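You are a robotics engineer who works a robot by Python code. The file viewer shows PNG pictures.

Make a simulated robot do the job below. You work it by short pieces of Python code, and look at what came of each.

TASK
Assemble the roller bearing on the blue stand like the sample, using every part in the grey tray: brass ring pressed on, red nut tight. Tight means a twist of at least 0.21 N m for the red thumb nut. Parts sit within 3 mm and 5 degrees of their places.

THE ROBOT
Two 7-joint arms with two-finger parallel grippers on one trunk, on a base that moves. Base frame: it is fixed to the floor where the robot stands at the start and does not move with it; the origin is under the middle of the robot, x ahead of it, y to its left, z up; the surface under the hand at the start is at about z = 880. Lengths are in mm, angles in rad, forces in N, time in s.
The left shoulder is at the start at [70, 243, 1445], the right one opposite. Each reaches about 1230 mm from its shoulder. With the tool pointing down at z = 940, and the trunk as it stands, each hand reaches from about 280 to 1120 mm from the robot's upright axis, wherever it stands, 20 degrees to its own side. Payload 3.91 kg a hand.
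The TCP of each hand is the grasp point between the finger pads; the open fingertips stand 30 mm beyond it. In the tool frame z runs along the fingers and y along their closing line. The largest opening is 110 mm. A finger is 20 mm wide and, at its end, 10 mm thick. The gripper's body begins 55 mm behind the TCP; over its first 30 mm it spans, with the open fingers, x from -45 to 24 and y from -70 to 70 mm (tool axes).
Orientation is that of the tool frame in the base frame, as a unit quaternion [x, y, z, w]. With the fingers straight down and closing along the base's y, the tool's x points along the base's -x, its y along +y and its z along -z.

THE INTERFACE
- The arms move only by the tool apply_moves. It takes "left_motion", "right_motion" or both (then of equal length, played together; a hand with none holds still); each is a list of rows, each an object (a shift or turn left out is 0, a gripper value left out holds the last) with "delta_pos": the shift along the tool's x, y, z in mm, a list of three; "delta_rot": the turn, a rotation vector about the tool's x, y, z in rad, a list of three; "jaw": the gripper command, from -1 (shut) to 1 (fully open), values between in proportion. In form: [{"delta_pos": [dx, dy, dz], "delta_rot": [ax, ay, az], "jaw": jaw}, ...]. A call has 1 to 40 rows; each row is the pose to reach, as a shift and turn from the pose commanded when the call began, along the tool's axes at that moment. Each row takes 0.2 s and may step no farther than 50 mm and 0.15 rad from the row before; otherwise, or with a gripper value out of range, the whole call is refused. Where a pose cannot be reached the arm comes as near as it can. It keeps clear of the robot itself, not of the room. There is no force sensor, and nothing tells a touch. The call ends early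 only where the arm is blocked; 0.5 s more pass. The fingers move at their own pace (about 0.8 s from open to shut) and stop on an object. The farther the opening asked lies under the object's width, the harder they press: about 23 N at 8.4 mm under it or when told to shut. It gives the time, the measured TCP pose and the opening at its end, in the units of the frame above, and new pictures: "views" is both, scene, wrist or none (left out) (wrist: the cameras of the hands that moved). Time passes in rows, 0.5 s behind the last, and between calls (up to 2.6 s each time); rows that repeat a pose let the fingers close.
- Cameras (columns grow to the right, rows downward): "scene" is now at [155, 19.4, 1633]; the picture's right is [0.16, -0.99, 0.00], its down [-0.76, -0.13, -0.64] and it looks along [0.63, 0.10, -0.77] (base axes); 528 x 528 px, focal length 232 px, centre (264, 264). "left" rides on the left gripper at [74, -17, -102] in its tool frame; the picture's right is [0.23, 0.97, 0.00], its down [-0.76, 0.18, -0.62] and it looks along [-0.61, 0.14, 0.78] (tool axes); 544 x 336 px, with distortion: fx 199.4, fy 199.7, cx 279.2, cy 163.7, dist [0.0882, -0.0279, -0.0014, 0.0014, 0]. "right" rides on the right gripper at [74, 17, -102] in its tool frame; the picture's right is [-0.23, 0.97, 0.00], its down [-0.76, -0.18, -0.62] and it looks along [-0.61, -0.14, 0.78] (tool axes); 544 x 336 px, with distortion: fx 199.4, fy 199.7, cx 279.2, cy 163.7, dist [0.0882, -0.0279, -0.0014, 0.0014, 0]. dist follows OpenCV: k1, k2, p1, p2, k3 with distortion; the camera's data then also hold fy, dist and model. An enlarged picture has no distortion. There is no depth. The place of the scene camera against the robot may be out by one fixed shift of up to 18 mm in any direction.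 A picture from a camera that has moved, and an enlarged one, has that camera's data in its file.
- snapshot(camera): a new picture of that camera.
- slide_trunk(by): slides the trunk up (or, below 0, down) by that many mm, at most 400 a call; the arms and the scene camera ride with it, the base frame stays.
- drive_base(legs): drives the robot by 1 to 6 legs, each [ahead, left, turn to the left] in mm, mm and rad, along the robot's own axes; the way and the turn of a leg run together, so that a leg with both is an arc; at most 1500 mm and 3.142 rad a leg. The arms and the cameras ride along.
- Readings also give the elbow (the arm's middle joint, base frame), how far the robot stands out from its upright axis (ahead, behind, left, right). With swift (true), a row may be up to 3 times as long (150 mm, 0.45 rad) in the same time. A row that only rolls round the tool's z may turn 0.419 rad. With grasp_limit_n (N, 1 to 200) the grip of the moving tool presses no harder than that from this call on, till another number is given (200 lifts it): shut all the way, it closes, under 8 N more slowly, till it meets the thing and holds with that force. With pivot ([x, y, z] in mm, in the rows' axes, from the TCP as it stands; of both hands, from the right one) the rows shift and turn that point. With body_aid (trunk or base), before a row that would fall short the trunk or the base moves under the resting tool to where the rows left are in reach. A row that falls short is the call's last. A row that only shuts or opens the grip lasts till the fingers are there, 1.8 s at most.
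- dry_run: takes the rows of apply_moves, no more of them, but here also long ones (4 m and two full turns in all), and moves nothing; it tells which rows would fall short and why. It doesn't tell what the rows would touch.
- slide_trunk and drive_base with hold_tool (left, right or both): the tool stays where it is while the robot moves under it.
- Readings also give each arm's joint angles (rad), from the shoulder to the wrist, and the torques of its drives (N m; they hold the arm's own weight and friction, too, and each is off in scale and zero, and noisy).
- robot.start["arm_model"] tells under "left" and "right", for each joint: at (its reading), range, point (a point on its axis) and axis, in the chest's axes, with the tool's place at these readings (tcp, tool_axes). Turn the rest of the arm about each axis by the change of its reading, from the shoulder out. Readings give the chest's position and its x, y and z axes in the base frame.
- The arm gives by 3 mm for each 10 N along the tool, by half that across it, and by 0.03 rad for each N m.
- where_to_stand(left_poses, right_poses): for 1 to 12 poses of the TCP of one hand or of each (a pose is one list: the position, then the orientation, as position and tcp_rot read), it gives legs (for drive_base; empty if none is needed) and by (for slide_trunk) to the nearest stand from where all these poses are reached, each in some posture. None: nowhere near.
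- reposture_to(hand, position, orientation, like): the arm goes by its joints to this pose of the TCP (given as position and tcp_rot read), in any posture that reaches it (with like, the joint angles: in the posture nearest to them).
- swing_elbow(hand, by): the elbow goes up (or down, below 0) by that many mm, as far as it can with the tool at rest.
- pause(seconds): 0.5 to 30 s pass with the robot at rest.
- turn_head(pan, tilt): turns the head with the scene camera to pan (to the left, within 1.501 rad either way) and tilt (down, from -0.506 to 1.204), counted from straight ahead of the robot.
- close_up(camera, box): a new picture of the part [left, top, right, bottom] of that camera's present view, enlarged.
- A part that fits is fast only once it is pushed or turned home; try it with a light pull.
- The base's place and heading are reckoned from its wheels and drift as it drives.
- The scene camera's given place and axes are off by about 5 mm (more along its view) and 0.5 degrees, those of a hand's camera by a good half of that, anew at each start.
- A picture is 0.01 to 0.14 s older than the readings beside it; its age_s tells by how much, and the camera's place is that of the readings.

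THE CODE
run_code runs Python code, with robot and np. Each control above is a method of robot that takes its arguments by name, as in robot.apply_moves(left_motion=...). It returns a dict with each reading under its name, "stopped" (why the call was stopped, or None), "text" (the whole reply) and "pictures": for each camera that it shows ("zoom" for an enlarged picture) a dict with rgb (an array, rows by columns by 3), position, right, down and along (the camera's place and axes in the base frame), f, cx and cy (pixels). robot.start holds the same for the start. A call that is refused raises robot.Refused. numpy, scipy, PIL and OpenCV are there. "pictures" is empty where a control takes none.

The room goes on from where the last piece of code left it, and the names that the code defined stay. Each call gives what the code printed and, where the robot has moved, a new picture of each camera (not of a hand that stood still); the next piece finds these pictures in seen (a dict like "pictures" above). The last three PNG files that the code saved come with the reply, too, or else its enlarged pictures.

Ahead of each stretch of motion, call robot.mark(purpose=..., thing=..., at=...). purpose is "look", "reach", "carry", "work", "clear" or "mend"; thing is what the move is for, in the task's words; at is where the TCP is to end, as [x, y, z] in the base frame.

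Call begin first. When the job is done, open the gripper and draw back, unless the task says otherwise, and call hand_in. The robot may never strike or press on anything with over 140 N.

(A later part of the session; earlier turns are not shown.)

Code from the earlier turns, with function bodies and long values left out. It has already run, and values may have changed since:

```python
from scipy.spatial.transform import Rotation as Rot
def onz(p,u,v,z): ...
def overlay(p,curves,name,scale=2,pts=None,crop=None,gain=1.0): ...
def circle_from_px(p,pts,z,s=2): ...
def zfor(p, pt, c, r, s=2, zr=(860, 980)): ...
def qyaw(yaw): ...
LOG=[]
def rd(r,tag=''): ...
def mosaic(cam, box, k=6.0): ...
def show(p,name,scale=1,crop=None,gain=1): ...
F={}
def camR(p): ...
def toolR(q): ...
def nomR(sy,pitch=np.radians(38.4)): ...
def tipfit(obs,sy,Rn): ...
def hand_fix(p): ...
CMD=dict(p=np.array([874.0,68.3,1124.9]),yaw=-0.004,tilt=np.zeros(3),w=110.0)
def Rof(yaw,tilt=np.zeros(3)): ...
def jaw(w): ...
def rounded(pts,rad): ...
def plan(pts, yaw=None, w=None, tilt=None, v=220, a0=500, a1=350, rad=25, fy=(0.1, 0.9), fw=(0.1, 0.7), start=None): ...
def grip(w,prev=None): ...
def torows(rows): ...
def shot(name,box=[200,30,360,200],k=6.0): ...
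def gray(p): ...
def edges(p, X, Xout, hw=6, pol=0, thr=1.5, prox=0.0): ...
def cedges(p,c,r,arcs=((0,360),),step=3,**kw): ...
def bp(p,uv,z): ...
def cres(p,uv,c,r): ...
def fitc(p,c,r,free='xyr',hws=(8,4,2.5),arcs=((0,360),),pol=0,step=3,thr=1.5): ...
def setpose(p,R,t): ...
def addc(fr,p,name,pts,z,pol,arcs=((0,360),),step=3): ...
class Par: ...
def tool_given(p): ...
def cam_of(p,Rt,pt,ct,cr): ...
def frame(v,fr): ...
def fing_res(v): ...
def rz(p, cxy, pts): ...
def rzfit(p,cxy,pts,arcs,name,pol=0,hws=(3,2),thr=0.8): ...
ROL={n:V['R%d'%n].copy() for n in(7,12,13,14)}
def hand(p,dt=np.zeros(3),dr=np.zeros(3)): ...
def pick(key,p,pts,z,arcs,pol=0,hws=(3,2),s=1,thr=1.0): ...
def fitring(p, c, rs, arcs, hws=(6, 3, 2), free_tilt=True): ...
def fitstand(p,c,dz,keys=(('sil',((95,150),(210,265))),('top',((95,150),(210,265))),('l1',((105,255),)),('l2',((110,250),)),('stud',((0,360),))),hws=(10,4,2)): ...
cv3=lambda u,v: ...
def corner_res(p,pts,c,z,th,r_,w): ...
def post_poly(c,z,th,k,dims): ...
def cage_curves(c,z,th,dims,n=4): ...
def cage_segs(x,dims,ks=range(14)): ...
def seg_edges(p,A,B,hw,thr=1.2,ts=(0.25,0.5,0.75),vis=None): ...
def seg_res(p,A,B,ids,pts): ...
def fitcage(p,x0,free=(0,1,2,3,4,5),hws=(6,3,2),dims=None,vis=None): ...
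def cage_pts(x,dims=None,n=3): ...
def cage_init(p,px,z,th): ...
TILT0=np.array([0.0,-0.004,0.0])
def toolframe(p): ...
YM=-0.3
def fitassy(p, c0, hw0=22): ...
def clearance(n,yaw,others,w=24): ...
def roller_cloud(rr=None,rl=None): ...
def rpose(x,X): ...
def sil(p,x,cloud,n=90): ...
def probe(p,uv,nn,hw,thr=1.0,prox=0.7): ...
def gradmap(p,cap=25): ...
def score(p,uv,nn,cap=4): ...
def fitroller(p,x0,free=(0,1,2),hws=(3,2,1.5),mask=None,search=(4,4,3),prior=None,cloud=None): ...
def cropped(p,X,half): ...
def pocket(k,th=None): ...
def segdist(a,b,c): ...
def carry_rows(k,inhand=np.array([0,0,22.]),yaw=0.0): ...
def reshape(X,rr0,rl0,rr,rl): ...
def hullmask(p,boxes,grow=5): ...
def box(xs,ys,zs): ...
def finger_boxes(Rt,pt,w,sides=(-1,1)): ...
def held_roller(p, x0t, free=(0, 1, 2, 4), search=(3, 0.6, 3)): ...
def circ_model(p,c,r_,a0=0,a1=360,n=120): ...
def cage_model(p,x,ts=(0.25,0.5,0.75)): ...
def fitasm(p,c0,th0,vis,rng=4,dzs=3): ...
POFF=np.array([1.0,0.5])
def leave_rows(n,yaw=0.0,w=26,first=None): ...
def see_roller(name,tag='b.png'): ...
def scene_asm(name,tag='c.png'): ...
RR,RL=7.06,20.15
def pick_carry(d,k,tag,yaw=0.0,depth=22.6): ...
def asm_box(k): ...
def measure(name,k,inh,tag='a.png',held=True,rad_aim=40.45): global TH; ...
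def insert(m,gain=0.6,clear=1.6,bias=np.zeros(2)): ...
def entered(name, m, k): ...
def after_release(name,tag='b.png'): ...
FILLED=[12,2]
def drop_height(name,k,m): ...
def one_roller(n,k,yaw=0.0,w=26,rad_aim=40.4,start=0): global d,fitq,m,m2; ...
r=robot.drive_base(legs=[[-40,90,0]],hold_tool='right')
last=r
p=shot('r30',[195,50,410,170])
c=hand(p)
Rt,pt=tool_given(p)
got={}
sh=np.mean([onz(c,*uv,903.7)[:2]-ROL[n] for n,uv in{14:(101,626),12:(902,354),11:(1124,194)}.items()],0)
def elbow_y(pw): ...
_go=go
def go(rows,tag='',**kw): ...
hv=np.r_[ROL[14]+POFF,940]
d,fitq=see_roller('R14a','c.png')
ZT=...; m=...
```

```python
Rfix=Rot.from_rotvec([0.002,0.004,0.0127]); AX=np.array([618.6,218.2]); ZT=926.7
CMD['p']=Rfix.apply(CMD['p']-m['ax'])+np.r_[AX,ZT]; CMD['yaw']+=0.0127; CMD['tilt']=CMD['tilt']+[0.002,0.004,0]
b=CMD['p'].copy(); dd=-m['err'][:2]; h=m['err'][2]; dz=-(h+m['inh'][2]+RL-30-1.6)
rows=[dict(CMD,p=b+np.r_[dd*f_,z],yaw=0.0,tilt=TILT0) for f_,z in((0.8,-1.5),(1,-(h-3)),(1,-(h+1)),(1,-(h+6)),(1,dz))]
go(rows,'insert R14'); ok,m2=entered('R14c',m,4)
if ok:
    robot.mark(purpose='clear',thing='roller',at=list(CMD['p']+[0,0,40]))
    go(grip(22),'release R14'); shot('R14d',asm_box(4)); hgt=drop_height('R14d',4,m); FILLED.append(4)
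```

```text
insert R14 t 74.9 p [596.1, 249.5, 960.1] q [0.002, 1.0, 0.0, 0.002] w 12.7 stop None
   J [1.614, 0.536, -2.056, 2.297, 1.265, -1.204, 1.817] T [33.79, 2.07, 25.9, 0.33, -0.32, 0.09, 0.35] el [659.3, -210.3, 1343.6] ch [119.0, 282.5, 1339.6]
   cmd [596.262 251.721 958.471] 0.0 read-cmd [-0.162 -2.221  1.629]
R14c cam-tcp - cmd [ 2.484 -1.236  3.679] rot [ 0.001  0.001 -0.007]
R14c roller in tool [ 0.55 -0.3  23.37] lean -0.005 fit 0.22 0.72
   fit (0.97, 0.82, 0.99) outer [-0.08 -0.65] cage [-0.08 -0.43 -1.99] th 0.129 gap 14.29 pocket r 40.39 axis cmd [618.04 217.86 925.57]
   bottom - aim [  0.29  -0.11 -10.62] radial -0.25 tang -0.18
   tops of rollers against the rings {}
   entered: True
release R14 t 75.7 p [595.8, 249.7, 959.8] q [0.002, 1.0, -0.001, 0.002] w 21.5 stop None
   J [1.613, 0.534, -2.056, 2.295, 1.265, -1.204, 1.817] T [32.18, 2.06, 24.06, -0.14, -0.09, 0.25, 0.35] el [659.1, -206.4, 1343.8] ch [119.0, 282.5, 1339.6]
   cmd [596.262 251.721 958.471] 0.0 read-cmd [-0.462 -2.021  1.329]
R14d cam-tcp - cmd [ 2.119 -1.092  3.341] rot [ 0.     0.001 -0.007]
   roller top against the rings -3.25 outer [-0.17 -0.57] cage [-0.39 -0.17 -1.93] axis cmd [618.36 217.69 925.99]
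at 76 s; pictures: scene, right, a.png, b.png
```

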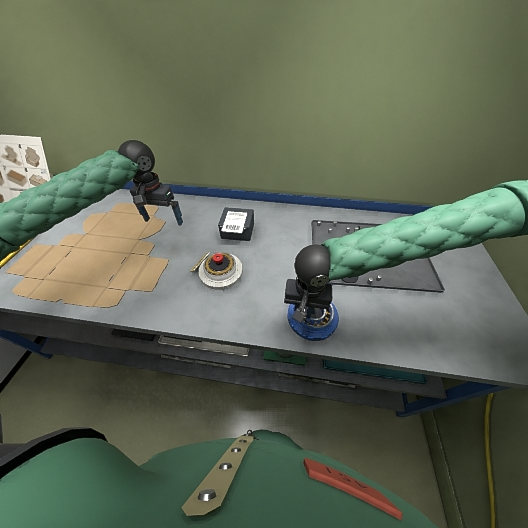

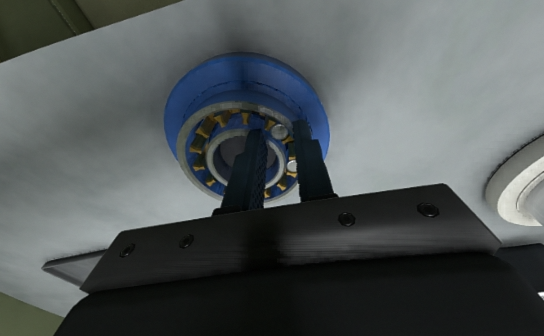

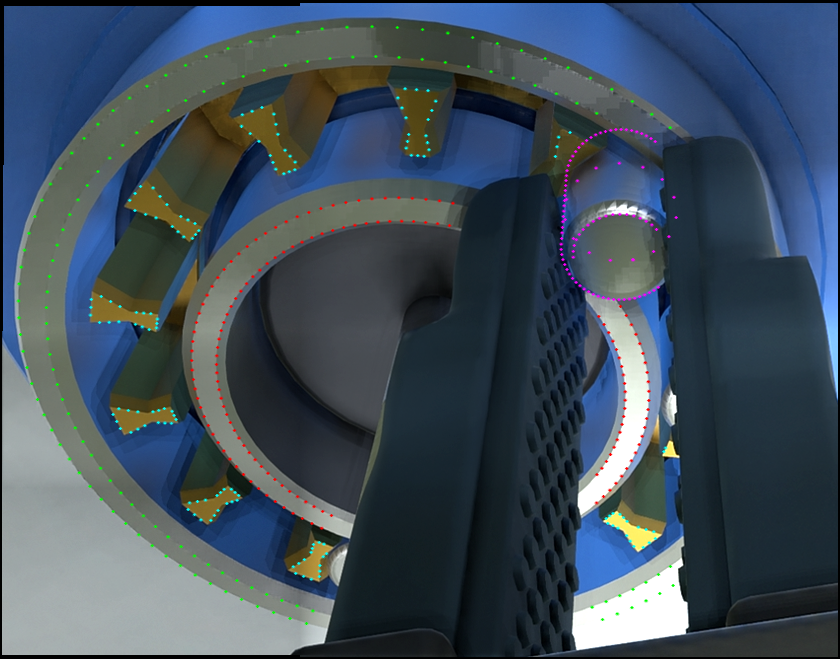

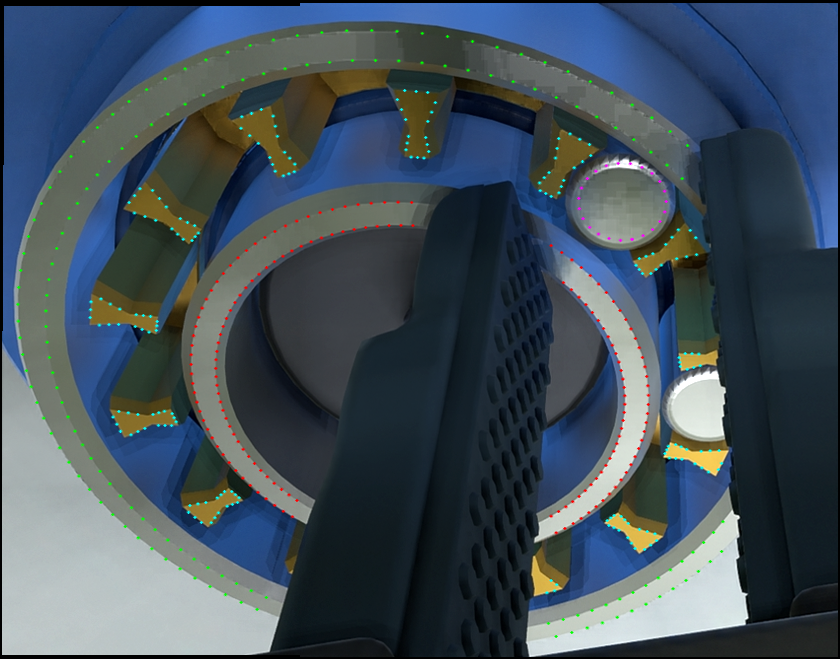

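```python
AX=np.array([618.4,218.0]); ZT=926.5
print(one_roller(12,8,yaw=-0.3,w=24))
```

```text
hover R12 t 78.6 p [795.6, -0.4, 942.5] q [0.152, 0.988, -0.003, 0.001] w 23.6 stop None
   J [1.665, 0.918, -2.098, 1.958, 1.435, -1.131, 1.363] T [33.62, 0.8, 29.35, -1.9, -0.29, -0.23, 0.44] el [529.7, -373.4, 1355.8] ch [118.2, 281.0, 1340.2]
   cmd [795.972   2.291 940.3  ] -0.3 read-cmd [-0.372 -2.691  2.2  ]
R12a cam-tcp - cmd [ 0.8   -2.766  3.076] rot [-0.007  0.004 -0.005]
   roller in tool [-0.05 -0.34 40.91] fit 0.24 0.96 | its top in cmd [795.9   1.7 899.4]
grip R12 t 80.5 p [795.2, 0.8, 923.0] q [0.151, 0.989, -0.004, 0.0] w 12.8 stop None
   J [1.637, 0.908, -2.1, 1.943, 1.415, -1.115, 1.367] T [33.52, -0.66, 27.78, -2.6, 0.15, 0.15, 0.48] el [534.5, -372.1, 1346.6] ch [118.3, 281.0, 1340.2]
   cmd [795.921   1.968 922.39 ] -0.3 read-cmd [-0.721 -1.168  0.61 ]
R12 over pocket t 83.2 p [588.3, 186.5, 974.2] q [0.004, 1.0, 0.001, 0.003] w 12.8 stop None
   J [1.653, 0.681, -2.087, 2.375, 1.255, -1.206, 1.745] T [32.29, 1.67, 23.13, -0.17, -0.12, 0.06, 0.35] el [616.0, -276.6, 1357.3] ch [117.8, 282.1, 1338.1]
   cmd [590.019 188.919 973.65 ] 0.0 read-cmd [-1.719 -2.419  0.55 ]
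R12b cam-tcp - cmd [-0.853 -2.46   1.838] rot [ 0.001 -0.003 -0.008]
R12b roller in tool [ 1.03 -0.3  20.49] lean 0.007 fit 0.25 0.90
   fit (1.0, 0.94, 0.99) outer [-0.14 -0.66] cage [-0.39 -0.03 -1.94] th 0.132 gap 15.36 pocket r 40.99 axis cmd [619.99 218.42 927.02]
   bottom - aim [-2.67 -0.8   5.99] radial 2.42 tang -1.37
   tops of rollers against the rings {2: -2.75, 4: -2.5}
insert R12 t 84.5 p [591.7, 188.3, 960.0] q [0.003, 1.0, -0.003, 0.0] w 12.8 stop None
   J [1.63, 0.668, -2.093, 2.353, 1.241, -1.204, 1.744] T [31.1, -1.14, 25.55, -0.34, -1.07, 1.74, 0.42] el [621.8, -272.4, 1346.4] ch [117.5, 282.0, 1338.6]
   cmd [592.422 189.636 958.628] 0.0 read-cmd [-0.722 -1.336  1.372]
R12c cam-tcp - cmd [-0.317 -1.126  2.908] rot [-0.005  0.003 -0.009]
R12c roller in tool [ 1.07 -0.3  20.3 ] lean 0.006 fit 0.25 0.81
   fit (0.99, 0.96, 1.0) outer [-0.3  -0.78] cage [ 0.07  0.27 -1.93] th 0.124 gap 15.55 pocket r 40.46 axis cmd [619.49 217.73 925.78]
   bottom - aim [ 0.13  0.24 -7.6 ] radial -0.26 tang -0.07
   tops of rollers against the rings {2: -2.0, 4: -2.0}
   entered: True
release R12 t 85.2 p [592.5, 189.7, 960.2] q [0.004, 1.0, -0.003, 0.0] w 21.7 stop None
   J [1.63, 0.665, -2.091, 2.351, 1.243, -1.204, 1.744] T [33.61, 2.36, 23.22, 0.47, -0.03, 0.04, 0.41] el [620.0, -268.1, 1347.2] ch [118.7, 282.6, 1337.4]
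   cmd [592.422 189.636 958.628] 0.0 read-cmd [0.078 0.064 1.572]
R12d cam-tcp - cmd [0.39  1.026 2.222] rot [-0.007  0.004 -0.007]
   roller top against the rings -3.75 outer [-0.28 -0.75] cage [ 0.07  0.25 -1.91] axis cmd [618.32 215.34 925.97]
True
at 85 s; pictures: scene, right, c.png, a.png, b.png
```

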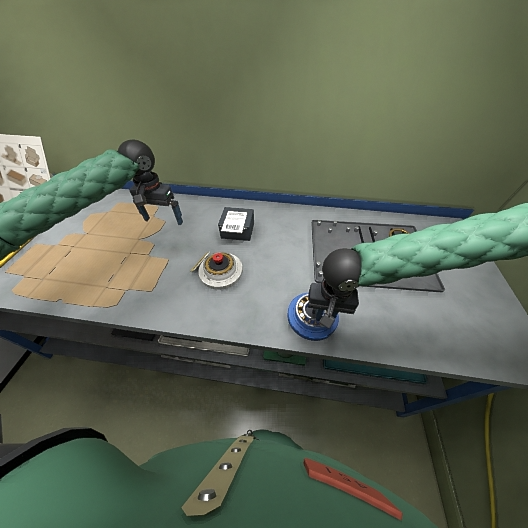

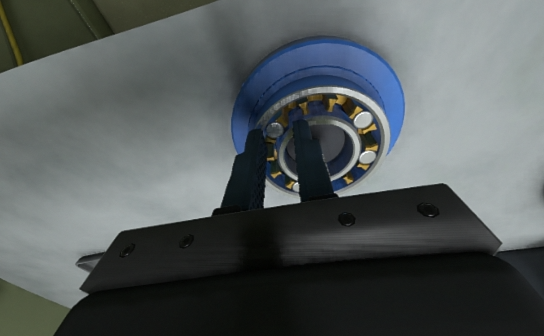

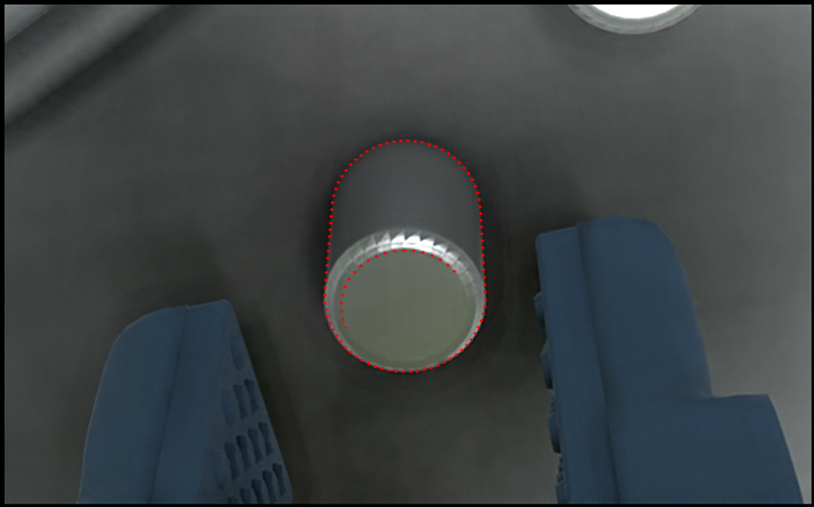

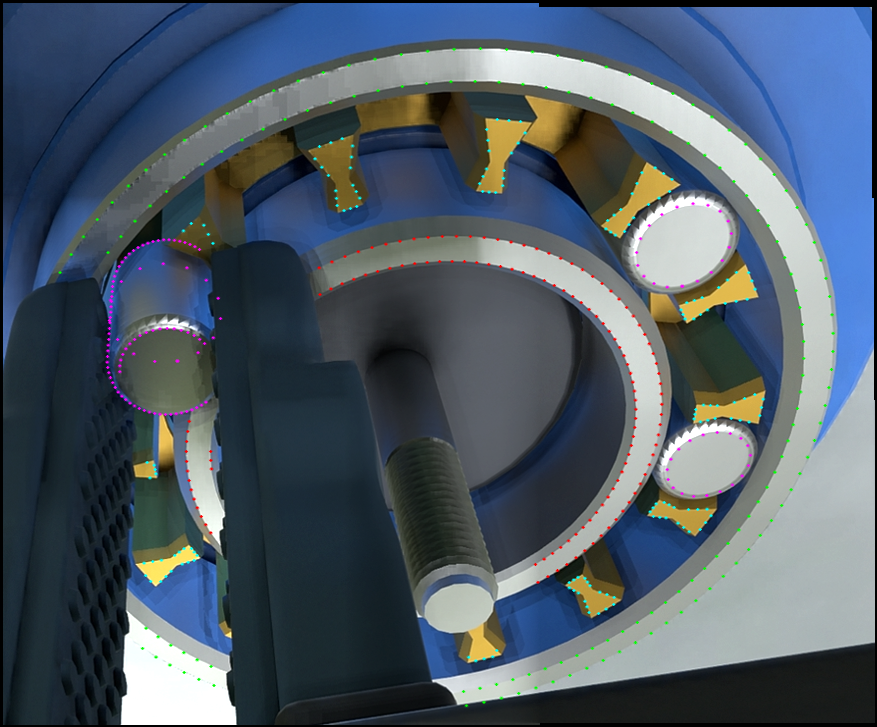

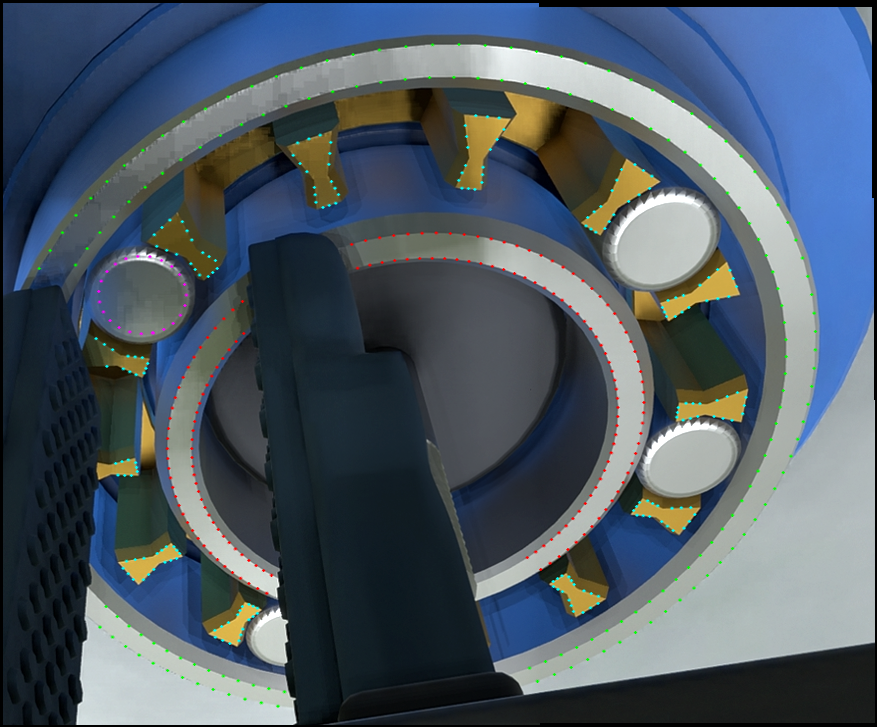

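```python
ZROL=901.7; AX=np.array([618.7,217.8]); ZT=926.4
def see_roller(name,tag='c.png'):
    p=shot(name,[235,95,325,151]); c=hand(p); Rt,pt=tool_given(p)
    x,W,e,med,k=fitroller(c,np.r_[pt+Rt@[0,0,38],0,0],search=(4,4,3),mask=hullmask(c,finger_boxes(Rt,pt,p['rd']['right_width']),3))
    zp=ZROL-CMD['p'][2]+pt[2]; z=0.35*(x[2]+0.7)+0.65*zp; X=c['position']+(x[:3]-c['position'])*(z-c['position'][2])/(x[2]-c['position'][2])
    print('   roller in tool',(Rt.T@(X-pt)).round(2),'fit',round(med,2),round(k,2),'| its top in cmd: by size',(x[:3]-pt+CMD['p']).round(1),'blend',(X-pt+CMD['p']).round(1))
    overlay(c,[W],tag,scale=1.0,gain=1.3); return X-pt,k
def insert(m,gain=None,clear=1.7):
    b=CMD['p'].copy(); d=-m['err'][:2]+0.55*(AX-m['ax'][:2]); h=m['err'][2]+0.4*(m['ax'][2]-ZT); dz=-(h+m['inh'][2]+RL-30-clear)
    zs=[-max(h-2.0,0.5)*0.6,-(h+1.0),-(h+5.5),dz]
    return [dict(CMD,p=b+np.r_[d,z]) for z in zs]
def rd(r,tag=''):
    LOG.append((tag,{k:v for k,v in r.items() if k not in('pictures','text')}))
    print(tag,'t',r['time'],'w',r['right_width'],'T',r['right_joint torques'],'el',r['right_elbow'],'J4',r['right_joint angles'][3],r['stopped'] or '')
def _go(rows,tag='',**kw):
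    global last
    r=robot.apply_moves(right_motion=torows(rows),**kw); last=r
    if r['stopped']: print('STOPPED',r['text'])
    CMD.update({k:(np.array(v) if np.ndim(v) else v) for k,v in rows[-1].items()})
    rd(r,tag); LOG[-1][1]['cmd']=dict(CMD); return r
def shot(name,box=[200,30,360,200],k=6.0):
    p=mosaic('right',box,k); p['rd']=last; p['cmd']=dict(CMD); F[name]=p; return p
def tidy():
    for k in [k for k in F if k[0]=='R']: del F[k]
ok=one_roller(11,10); print(ok)
if ok: tidy(); ok=one_roller(10,6,yaw=0.6,w=24); print(ok)
```

```text
hover R11 t 87.7 w 25.6 T [32.8, 0.1, 27.51, -3.72, -0.17, 0.06, 0.44] el [548.4, -358.3, 1355.4] J4 2.002 
   roller in tool [ 0.46 -1.34 38.23] fit 0.24 1.0 | its top in cmd: by size [779.6  31.2 900.4] blend [779.   31.4 901.5]
grip R11 t 89.3 w 12.5 T [34.05, 1.43, 27.71, -1.85, -0.08, -0.12, 0.44] el [550.5, -356.4, 1353.3] J4 1.993 
R11 over pocket t 91.8 w 12.5 T [31.96, 1.56, 25.19, -1.27, -0.25, 0.18, 0.12] el [614.2, -288.1, 1360.3] J4 2.311 
R11b roller in tool [-0.52 -0.3  24.18] lean 0.011 fit 0.25 0.88
   fit (0.99, 0.93, 0.99) outer [-0.3  -0.73] cage [ 0.01  0.27 -1.88] th 0.125 gap 15.47 pocket r 40.43 axis cmd [618.23 216.75 927.02]
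   bottom - aim [0.84 0.41 2.2 ] radial -0.30 tang 0.88
   tops of rollers against the rings {2: -1.75, 4: -2.75, 8: -3.25}
insert R11 t 92.9 w 12.5 T [31.55, 1.33, 25.93, -1.12, -0.24, 0.2, 0.42] el [613.3, -283.3, 1351.5] J4 2.297 
R11c roller in tool [-0.32 -0.3  23.64] lean -0.010 fit 0.18 0.73
   fit (0.98, 0.93, 1.0) outer [-0.29 -0.73] cage [ 0.19  0.12 -1.76] th 0.138 gap 15.47 pocket r 40.61 axis cmd [617.41 217.7  926.68]
   bottom - aim [  0.56  -0.4  -12.  ] radial 0.47 tang 0.50
   tops of rollers against the rings {2: -2.5, 4: -2.25, 8: -3.75}
   entered: True
release R11 t 93.9 w 21.7 T [33.2, 2.16, 25.51, -0.91, 0.06, 0.01, 0.28] el [613.3, -283.3, 1351.5] J4 2.297 
   roller top against the rings -2.75 outer [-0.29 -0.7 ] cage [ 0.06  0.2  -1.79] axis cmd [617.95 217.24 926.7 ]
True
hover R10 t 96.6 w 23.8 T [36.66, 1.67, 26.34, -3.31, -0.22, 0.01, 0.55] el [628.1, -264.2, 1360.8] J4 1.981 
   roller in tool [ 0.36  1.19 37.99] fit 0.23 0.91 | its top in cmd: by size [772.9 165.7 901. ] blend [772.5 165.5 901.7]
grip R10 t 98.2 w 12.9 T [38.41, 2.19, 27.63, -2.8, 0.1, -0.19, 0.46] el [627.3, -263.7, 1350.7] J4 1.974 
R10 over pocket t 100.5 w 12.9 T [33.67, 1.41, 25.8, 1.63, -0.23, 0.18, 0.53] el [641.5, -240.5, 1351.0] J4 2.36 
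R10b roller in tool [-1.18 -0.3  24.23] lean 0.017 fit 0.23 0.77
   fit (1.0, 0.93, 0.98) outer [-0.57 -0.78] cage [-0.31  0.09 -1.59] th 0.132 gap 15.29 pocket r 41.01 axis cmd [617.47 217.81 927.4 ]
   bottom - aim [ 1.64 -0.3   1.77] radial -1.66 tang 0.15
   tops of rollers against the rings {2: -2.5, 4: -2.0}
insert R10 t 101.6 w 12.9 T [33.03, 1.79, 23.64, 0.26, -0.02, -0.03, 0.37] el [642.8, -241.0, 1340.6] J4 2.353 
R10c roller in tool [-0.5  -0.3  22.98] lean -0.014 fit 0.26 0.76
   fit (1.0, 0.91, 1.0) outer [-0.31 -0.75] cage [-0.05  0.21 -1.79] th 0.128 gap 15.02 pocket r 40.77 axis cmd [618.33 217.6  926.24]
   bottom - aim [ -0.16  -0.13 -10.68] radial 0.14 tang 0.15
   tops of rollers against the rings {2: -2.0}
   entered: True
release R10 t 102.4 w 21.7 T [31.54, 3.12, 24.19, 0.05, -0.14, 0.12, 0.29] el [639.5, -242.7, 1339.5] J4 2.353 
   roller top against the rings -2.75 outer [-0.33 -0.82] cage [-0.07  0.2  -1.8 ] axis cmd [619.03 217.92 926.86]
True
at 102 s; pictures: scene, right, c.png, a.png, b.png
```

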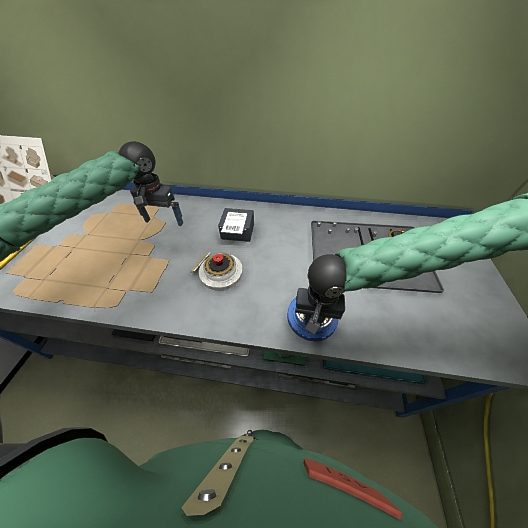

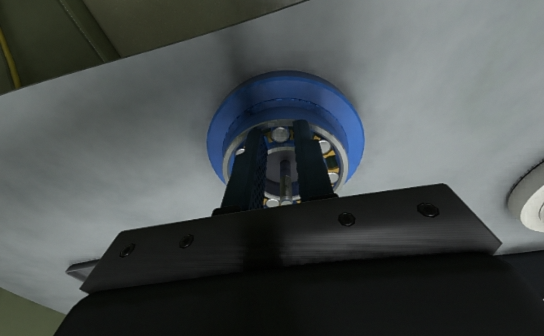

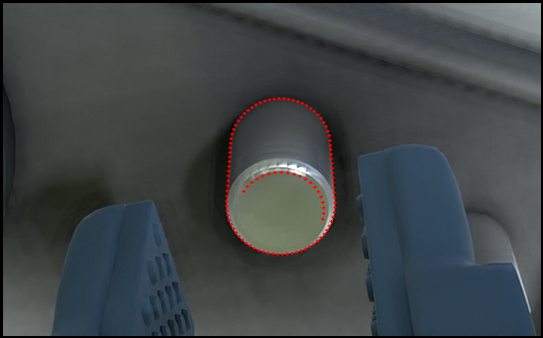

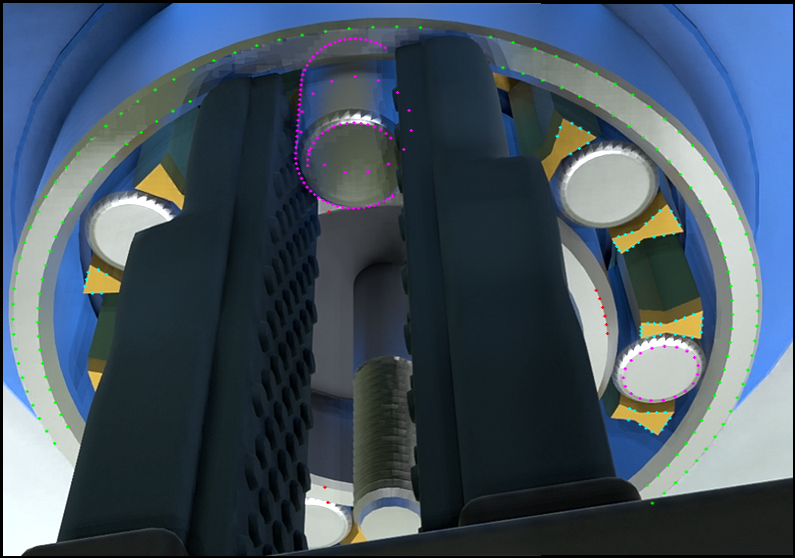

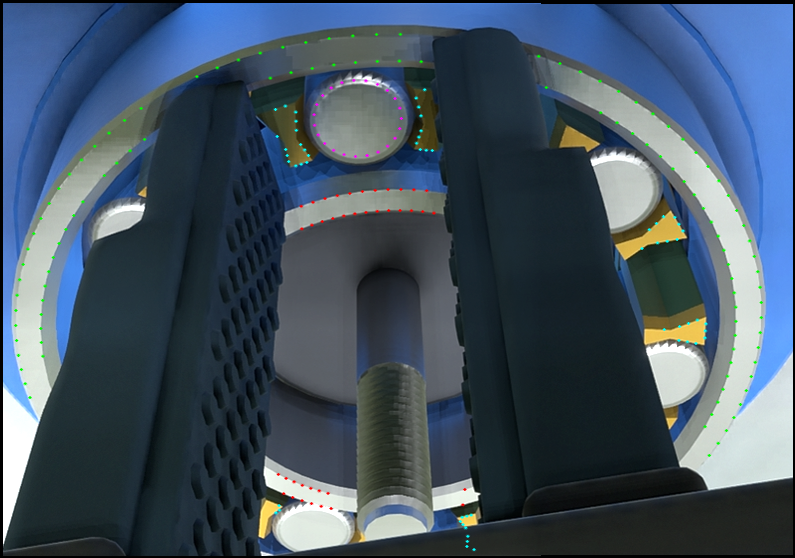

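```python
AX=np.array([618.4,217.6]); ZT=926.8
def carry_rows(k,inhand=np.array([0,0,22.]),yaw=0.0):
    g=CMD['p'].copy(); hv=np.r_[AX+pocket(k)-Rof(yaw).apply(inhand)[:2],ZT+inhand[2]+RL+5]
    zc=1012 if segdist(g[:2],hv[:2],AX)<40 else 997
    u=(g[:2]-hv[:2]); L=np.linalg.norm(u); u/=L
    mid=[np.r_[hv[:2]+u*85,zc]] if L>200 else []
    return plan([g+[0,0,45] if L>200 else np.r_[g[:2],zc-8]]+mid+[np.r_[hv[:2],zc],hv],rad=[28]+[40]*len(mid)+[min(24,zc-hv[2]-6)],a0=450,a1=220,yaw=yaw,fy=(0.15,0.8))
tidy(); ok=one_roller(9,0,w=24); print(ok)
if ok: tidy(); ok=one_roller(8,13,w=24); print(ok)
```

```text
hover R9 t 104.9 w 23.8 T [38.04, 3.31, 28.16, -2.72, -0.27, 0.1, 0.26] el [643.0, -243.9, 1348.1] J4 1.944 
   roller in tool [ 1.62 -0.22 37.53] fit 0.22 1.0 | its top in cmd: by size [778.1 196.1 902.4] blend [778.2 196.1 902.2]
grip R9 t 106.3 w 12.8 T [37.97, 1.87, 27.35, -3.06, -0.09, 0.19, 0.52] el [641.8, -241.3, 1341.0] J4 1.941 
R9 over pocket t 108.5 w 12.8 T [35.41, 1.58, 26.33, -1.25, 0.01, 0.11, 0.54] el [643.8, -232.6, 1364.9] J4 2.204 
R9b roller in tool [-1.95 -0.3  23.37] lean 0.008 fit 0.23 0.88
   fit (0.98, 0.87, 0.99) outer [-0.26 -0.85] cage [-0.15  0.15 -1.94] th 0.128 gap 14.25 pocket r 40.61 axis cmd [617.96 217.01 927.24]
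   bottom - aim [2.7  0.29 4.19] radial 2.64 tang -0.66
   tops of rollers against the rings {12: -1.75, 2: -2.5, 4: -4.0, 8: -3.0, 10: -0.75}
insert R9 t 109.6 w 12.8 T [35.15, 2.05, 26.96, -0.83, 0.33, 0.16, 0.51] el [646.6, -231.0, 1354.0] J4 2.201 
R9c roller in tool [-1.56 -0.3  22.66] lean -0.013 fit 0.20 0.71
   fit (1.0, 0.86, 1.0) outer [ 0.25 -0.64] cage [-0.2  -0.13 -1.89] th 0.134 gap 14.80 pocket r 40.47 axis cmd [618.   217.6  926.37]
   bottom - aim [  0.2   -0.12 -10.41] radial 0.15 tang -0.18
   tops of rollers against the rings {12: -1.5, 2: -2.5, 4: -3.75, 8: -2.5, 10: -0.75}
   entered: True
release R9 t 110.2 w 21.5 T [34.52, 1.89, 27.01, -1.43, -0.07, 0.05, 0.15] el [646.6, -231.0, 1354.0] J4 2.199 
   roller top against the rings -2.50 outer [ 0.26 -0.65] cage [-0.2  -0.13 -1.88] axis cmd [617.92 217.89 926.59]
True
hover R8 t 112.5 w 23.6 T [40.7, 1.7, 30.64, -3.89, -0.23, 0.15, 0.36] el [651.8, -227.3, 1345.4] J4 1.855 
   roller in tool [ 0.93  1.09 38.09] fit 0.23 0.97 | its top in cmd: by size [819.1 205.7 900.7] blend [818.6 205.8 901.6]
grip R8 t 113.8 w 12.9 T [39.47, 1.56, 27.85, -1.99, -0.05, -0.12, 0.44] el [653.4, -220.7, 1336.0] J4 1.845 
R8 over pocket t 115.9 w 12.8 T [34.86, 0.77, 26.9, -1.36, -0.06, -0.12, 0.4] el [635.9, -250.2, 1366.8] J4 2.22 
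R8b roller in tool [-0.12 -0.3  23.02] lean 0.007 fit 0.24 0.88
   fit (0.97, 0.94, 1.0) outer [ 0.24 -0.65] cage [-0.21 -0.08 -1.93] th 0.134 gap 15.09 pocket r 40.50 axis cmd [616.47 217.15 926.99]
   bottom - aim [2.4  0.26 4.8 ] radial 2.37 tang 0.47
   tops of rollers against the rings {2: -3.0, 8: -3.0, 10: 0.25}
insert R8 t 117.2 w 12.8 T [33.23, -0.17, 24.45, 0.83, 0.25, 0.59, 0.55] el [638.5, -247.4, 1352.0] J4 2.211 
R8c roller in tool [ 0.24 -0.3  22.32] lean -0.016 fit 0.16 0.59
   fit (0.98, 0.73, 1.0) outer [ 0.4  -0.59] cage [-0.06  0.04 -1.91] th 0.138 gap 15.24 pocket r 40.64 axis cmd [616.99 217.25 926.92]
   bottom - aim [  0.69  -0.15 -10.77] radial 0.70 tang -0.09
   tops of rollers against the rings {2: -2.5, 8: -2.25, 10: 0.0}
   entered: True
release R8 t 117.9 w 21.6 T [34.55, 2.32, 27.03, -2.17, -0.11, 0.0, 0.15] el [638.8, -248.2, 1352.5] J4 2.213 
   roller top against the rings -2.00 outer [ 0.25 -0.21] cage [-0.09  0.01 -1.93] axis cmd [618.   216.27 926.87]
True
at 118 s; pictures: scene, right, c.png, a.png, b.png
```

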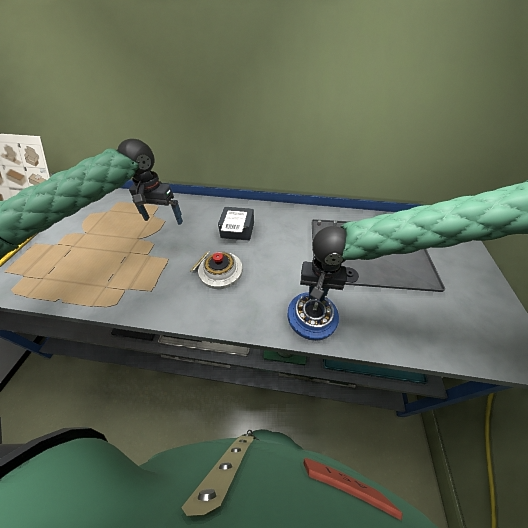

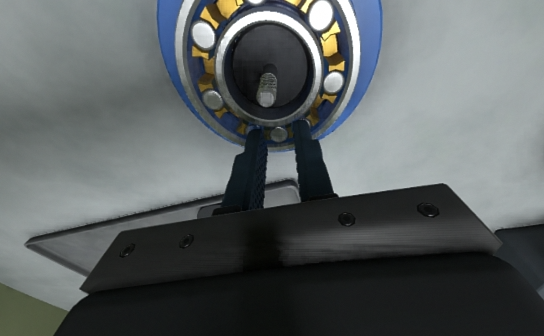

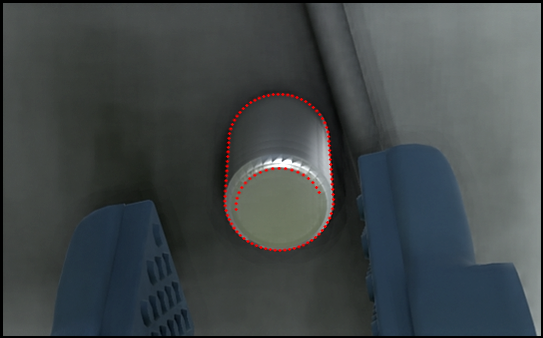

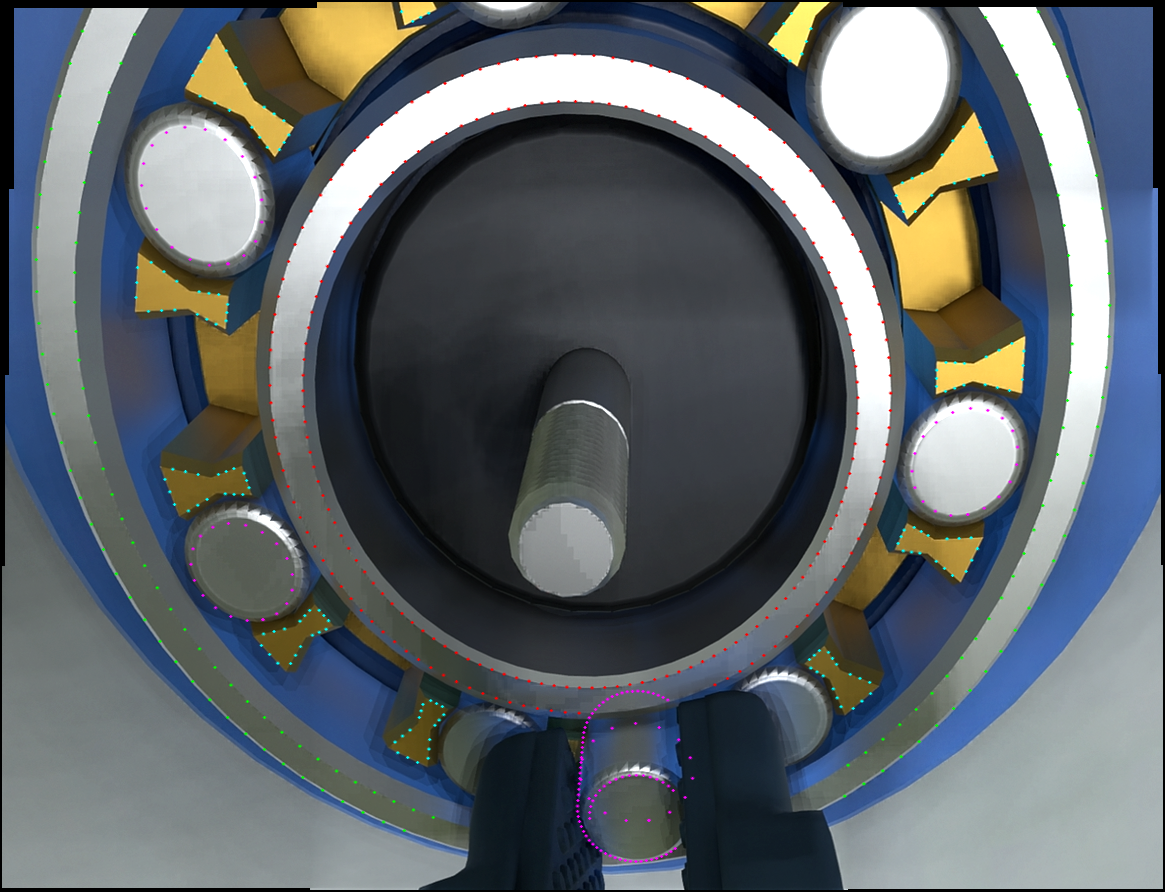

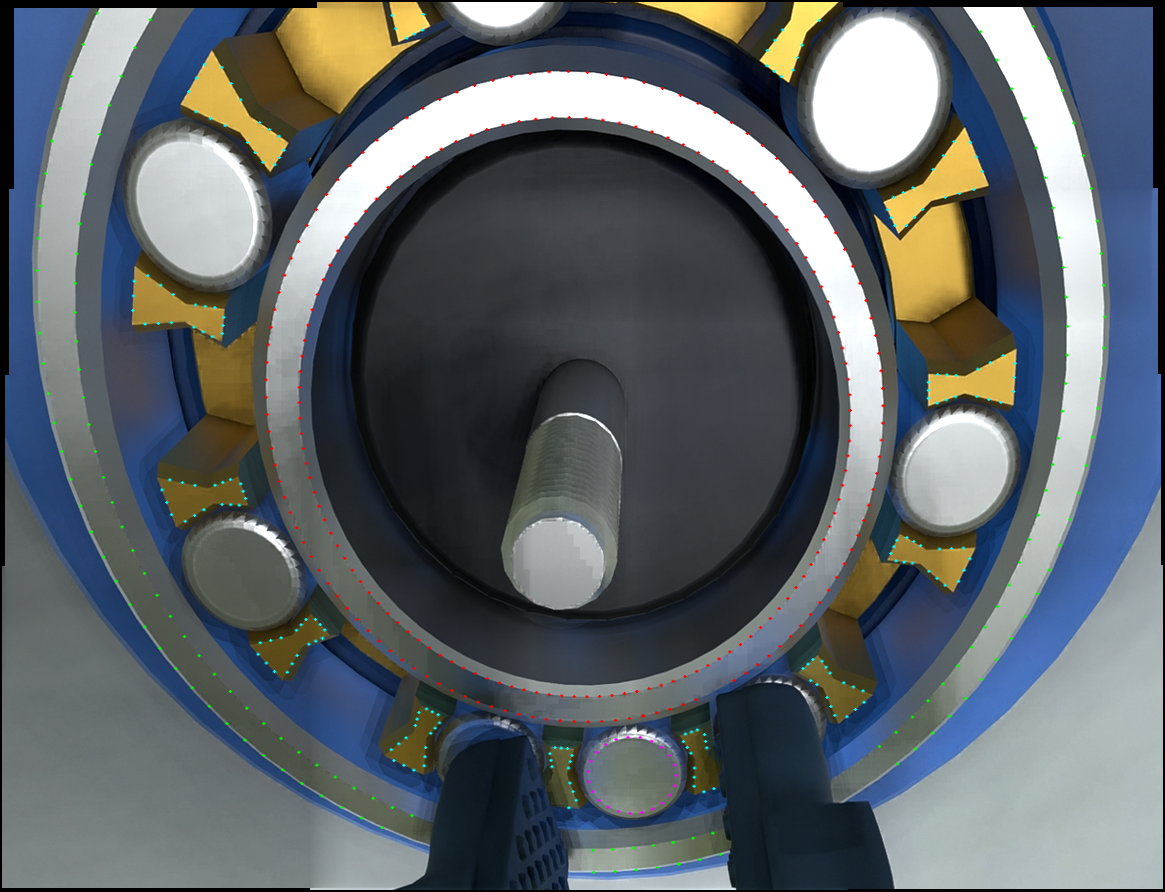

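```python
AX=np.array([618.1,217.4])
tidy(); rows=leave_rows(3); print(robot.dry_run(right_motion=torows(rows))['text'])
ok=one_roller(3,1); print(ok)
```

```text
every row is in reach
hover R3 t 120.8 w 25.6 T [48.05, 2.33, 28.96, -5.1, -0.09, 0.1, 0.32] el [670.3, -182.7, 1325.2] J4 1.379 
   roller in tool [-1.   -0.1  37.94] fit 0.24 0.9 | its top in cmd: by size [1009.1  161.4  901.2] blend [1008.8  161.4  901.8]
grip R3 t 122.3 w 12.5 T [45.99, 2.17, 28.85, -5.53, -0.17, -0.07, 0.5] el [675.3, -174.9, 1316.0] J4 1.36 
R3 over pocket t 125.6 w 12.5 T [35.23, 1.06, 26.4, -2.16, -0.18, 0.19, 0.47] el [654.8, -217.7, 1360.7] J4 2.225 
R3b roller in tool [ 0.39 -0.3  24.41] lean 0.006 fit 0.25 0.90
   fit (0.97, 0.93, 0.99) outer [ 0.24 -0.24] cage [-0.08 -0.03 -1.92] th 0.139 gap 14.78 pocket r 40.62 axis cmd [618.6  216.73 925.44]
   bottom - aim [-0.67  0.65  4.95] radial 0.01 tang 0.93
   tops of rollers against the rings {12: -3.0, 2: -3.25, 4: -2.5, 8: -1.75, 10: -1.0, 6: -2.25}
insert R3 t 126.8 w 12.5 T [36.23, 2.51, 25.44, -2.48, -0.38, 0.01, 0.21] el [655.9, -215.0, 1350.1] J4 2.208 
R3c roller in tool [ 0.94 -0.3  23.26] lean -0.006 fit 0.25 0.81
   fit (0.94, 0.82, 0.99) outer [ 0.23 -0.19] cage [-0.03 -0.09 -1.92] th 0.142 gap 14.81 pocket r 40.61 axis cmd [617.7  217.15 925.89]
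   bottom - aim [  0.33  -0.03 -11.62] radial 0.20 tang -0.26
   tops of rollers against the rings {12: -1.75, 4: -3.75, 8: -1.75, 10: -1.5, 6: -3.25}
   entered: True
release R3 t 127.6 w 21.9 T [35.43, 1.67, 26.38, -2.69, 0.08, -0.03, 0.36] el [654.4, -215.3, 1353.0] J4 2.21 
   roller top against the rings -2.75 outer [0.16 0.33] cage [ 0.1  -0.04 -1.9 ] axis cmd [618.05 217.73 925.84]
True
at 128 s; pictures: scene, right, c.png, a.png, b.png
```

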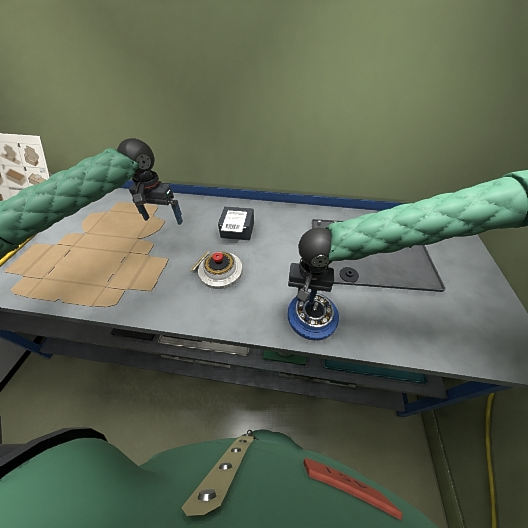

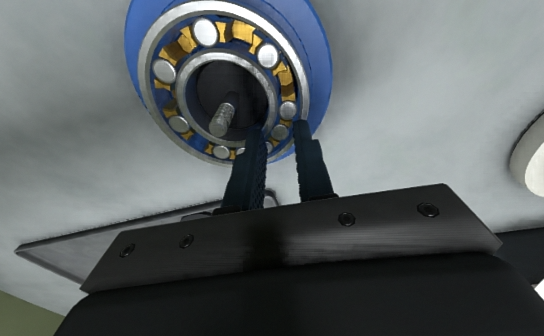

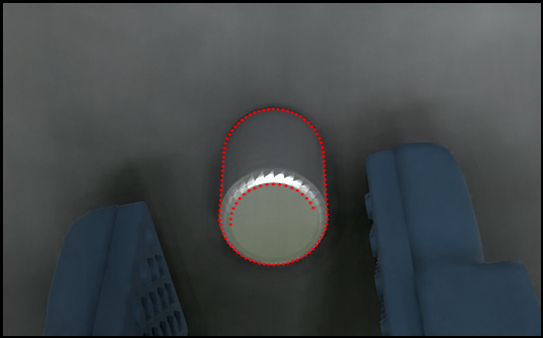

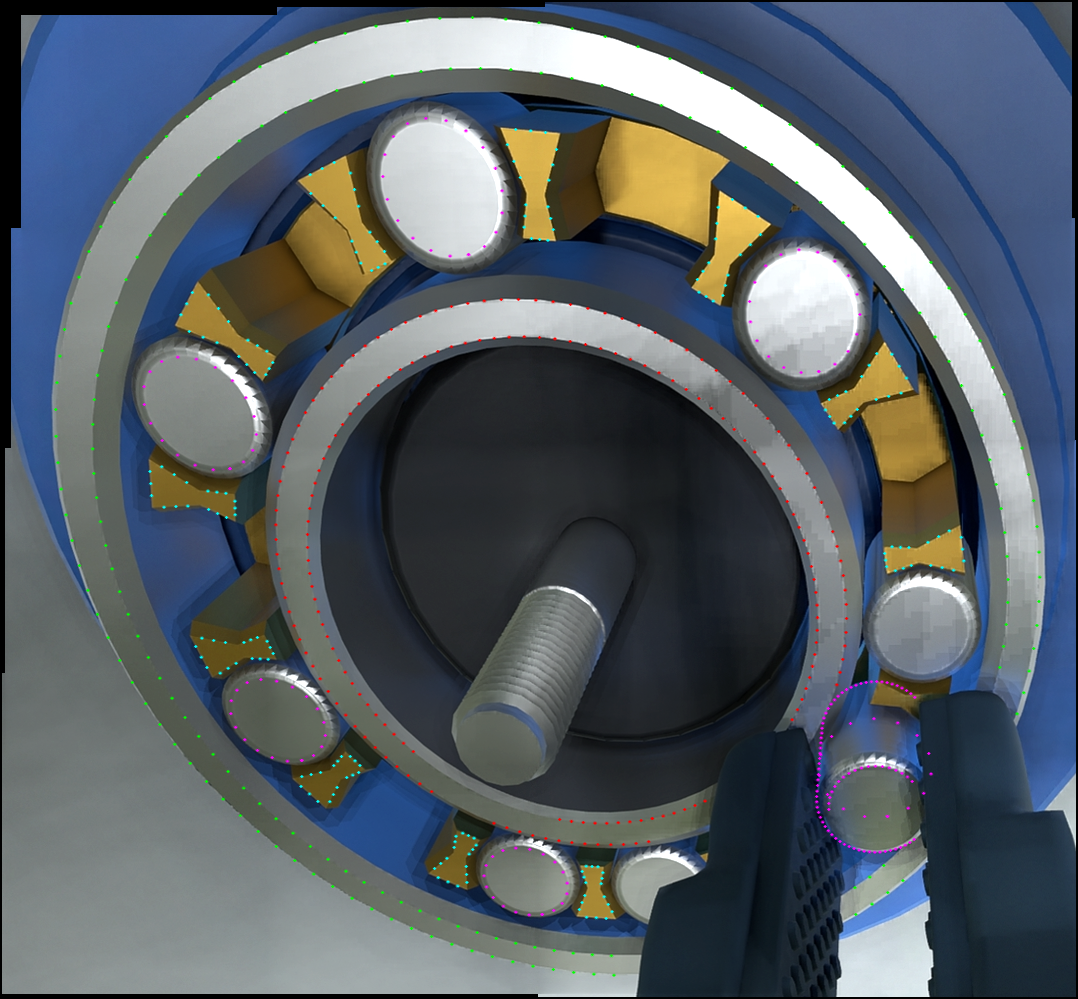

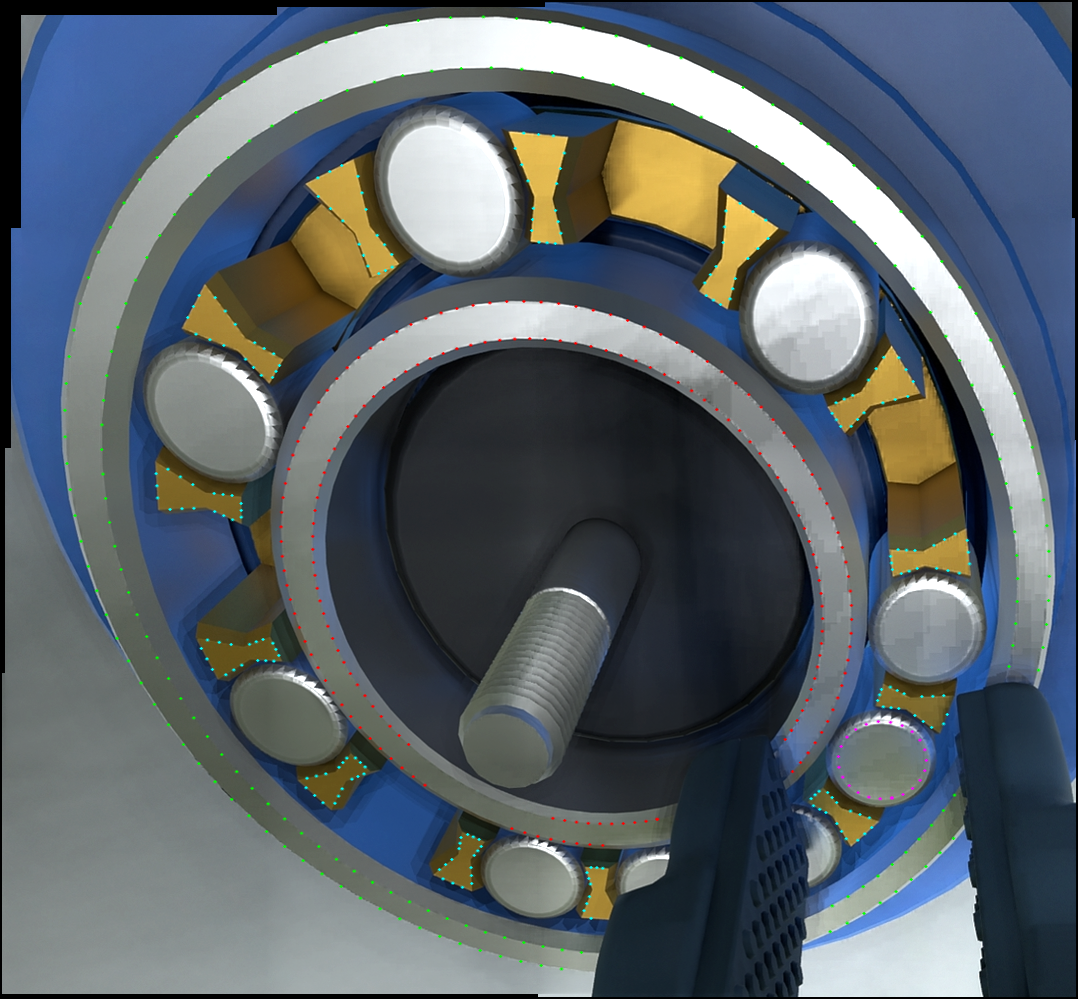

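```python
insert.__defaults__=(None,2.9); ZT=926.5; ZROL=901.4
tidy(); ok=one_roller(1,3); print(ok)
if ok: tidy(); ok=one_roller(2,5); print(ok)
```

```text
hover R1 t 130.8 w 25.6 T [47.64, 2.86, 27.32, -5.06, -0.23, 0.03, 0.21] el [691.3, -126.1, 1311.0] J4 1.239 
   roller in tool [-1.45  0.72 37.9 ] fit 0.24 0.94 | its top in cmd: by size [1044.9  206.9  901. ] blend [1044.6  207.   901.5]
grip R1 t 132.2 w 13.1 T [47.45, 1.7, 27.18, -5.33, 0.02, -0.05, 0.27] el [695.5, -120.6, 1301.8] J4 1.22 
R1 over pocket t 135.7 w 13.1 T [34.5, 1.45, 26.19, -2.48, 0.11, -0.08, 0.48] el [660.7, -205.5, 1362.8] J4 2.278 
R1b roller in tool [ 0.07 -0.3  24.16] lean 0.008 fit 0.17 0.74
   fit (0.91, 0.94, 1.0) outer [0.18 0.34] cage [ 0.19 -0.06 -1.95] th 0.141 gap 15.10 pocket r 40.62 axis cmd [618.   217.54 926.69]
   bottom - aim [-0.3   0.01  3.65] radial 0.05 tang 0.30
   tops of rollers against the rings {4: -3.0, 8: -1.5, 10: -1.75, 6: 0.0}
insert R1 t 136.7 w 13.1 T [34.78, 1.95, 27.03, -1.59, -0.3, -0.03, 0.43] el [662.8, -200.1, 1354.6] J4 2.265 
R1c roller in tool [ 0.32 -0.3  23.62] lean -0.003 fit 0.29 0.76
   fit (0.91, 0.93, 1.0) outer [0.15 0.34] cage [ 0.44  0.16 -1.89] th 0.134 gap 15.11 pocket r 40.80 axis cmd [617.3  216.92 926.25]
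   bottom - aim [  0.11   0.41 -10.5 ] radial 0.39 tang -0.16
   tops of rollers against the rings {4: -0.75, 8: -1.5, 10: -1.75, 6: -0.5}
   entered: True
release R1 t 137.6 w 21.6 T [34.95, 1.32, 25.37, -1.82, -0.18, -0.05, 0.29] el [662.8, -200.1, 1354.6] J4 2.264 
   roller top against the rings -2.50 outer [0.17 0.32] cage [ 0.44  0.16 -1.87] axis cmd [616.9  217.14 926.48]
True
hover R2 t 141.2 w 25.7 T [47.45, 3.0, 28.03, -5.92, -0.34, -0.04, 0.35] el [683.6, -163.8, 1318.5] J4 1.239 
   roller in tool [-1.01  1.14 37.48] fit 0.26 0.95 | its top in cmd: by size [1053.3  142.9  902.2] blend [1053.4  142.9  901.9]
grip R2 t 142.8 w 12.9 T [48.75, 1.73, 28.96, -6.97, -0.13, -0.13, 0.51] el [681.9, -161.4, 1308.5] J4 1.223 
R2 over pocket t 146.5 w 12.9 T [33.68, 1.75, 24.61, -0.51, 0.01, -0.02, 0.35] el [652.0, -221.2, 1357.8] J4 2.351 
R2b roller in tool [-0.79 -0.3  24.42] lean 0.010 fit 0.19 0.87
   fit (1.0, 0.91, 1.0) outer [0.2  0.26] cage [ 0.54  0.13 -2.01] th 0.135 gap 14.75 pocket r 40.30 axis cmd [619.42 217.48 926.81]
   bottom - aim [-1.16 -0.48  3.28] radial 0.75 tang 1.00
   tops of rollers against the rings {8: -2.75, 10: -2.0}
insert R2 t 147.6 w 12.9 T [32.99, 1.5, 23.94, -0.18, 0.0, -0.18, 0.45] el [656.1, -215.0, 1353.6] J4 2.334 
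R2c roller in tool [-0.12 -0.3  23.08] lean -0.010 fit 0.22 0.69
   fit (1.0, 0.54, 1.0) outer [-0.86  0.28] cage [ 0.66  0.27 -2.04] th 0.123 gap 15.67 pocket r 40.27 axis cmd [617.84 216.96 926.29]
   bottom - aim [ 0.19 -0.03 -9.94] radial -0.18 tang -0.07
   tops of rollers against the rings {8: -1.25, 10: -1.5}
   entered: True
release R2 t 148.4 w 21.5 T [34.2, -0.03, 23.87, 0.32, -0.2, -0.1, 0.31] el [656.1, -215.0, 1353.6] J4 2.334 
   roller top against the rings -1.75 outer [-0.94  0.31] cage [ 0.62  0.29 -2.01] axis cmd [617.57 217.15 926.27]
True
at 148 s; pictures: scene, right, c.png, a.png, b.png
```

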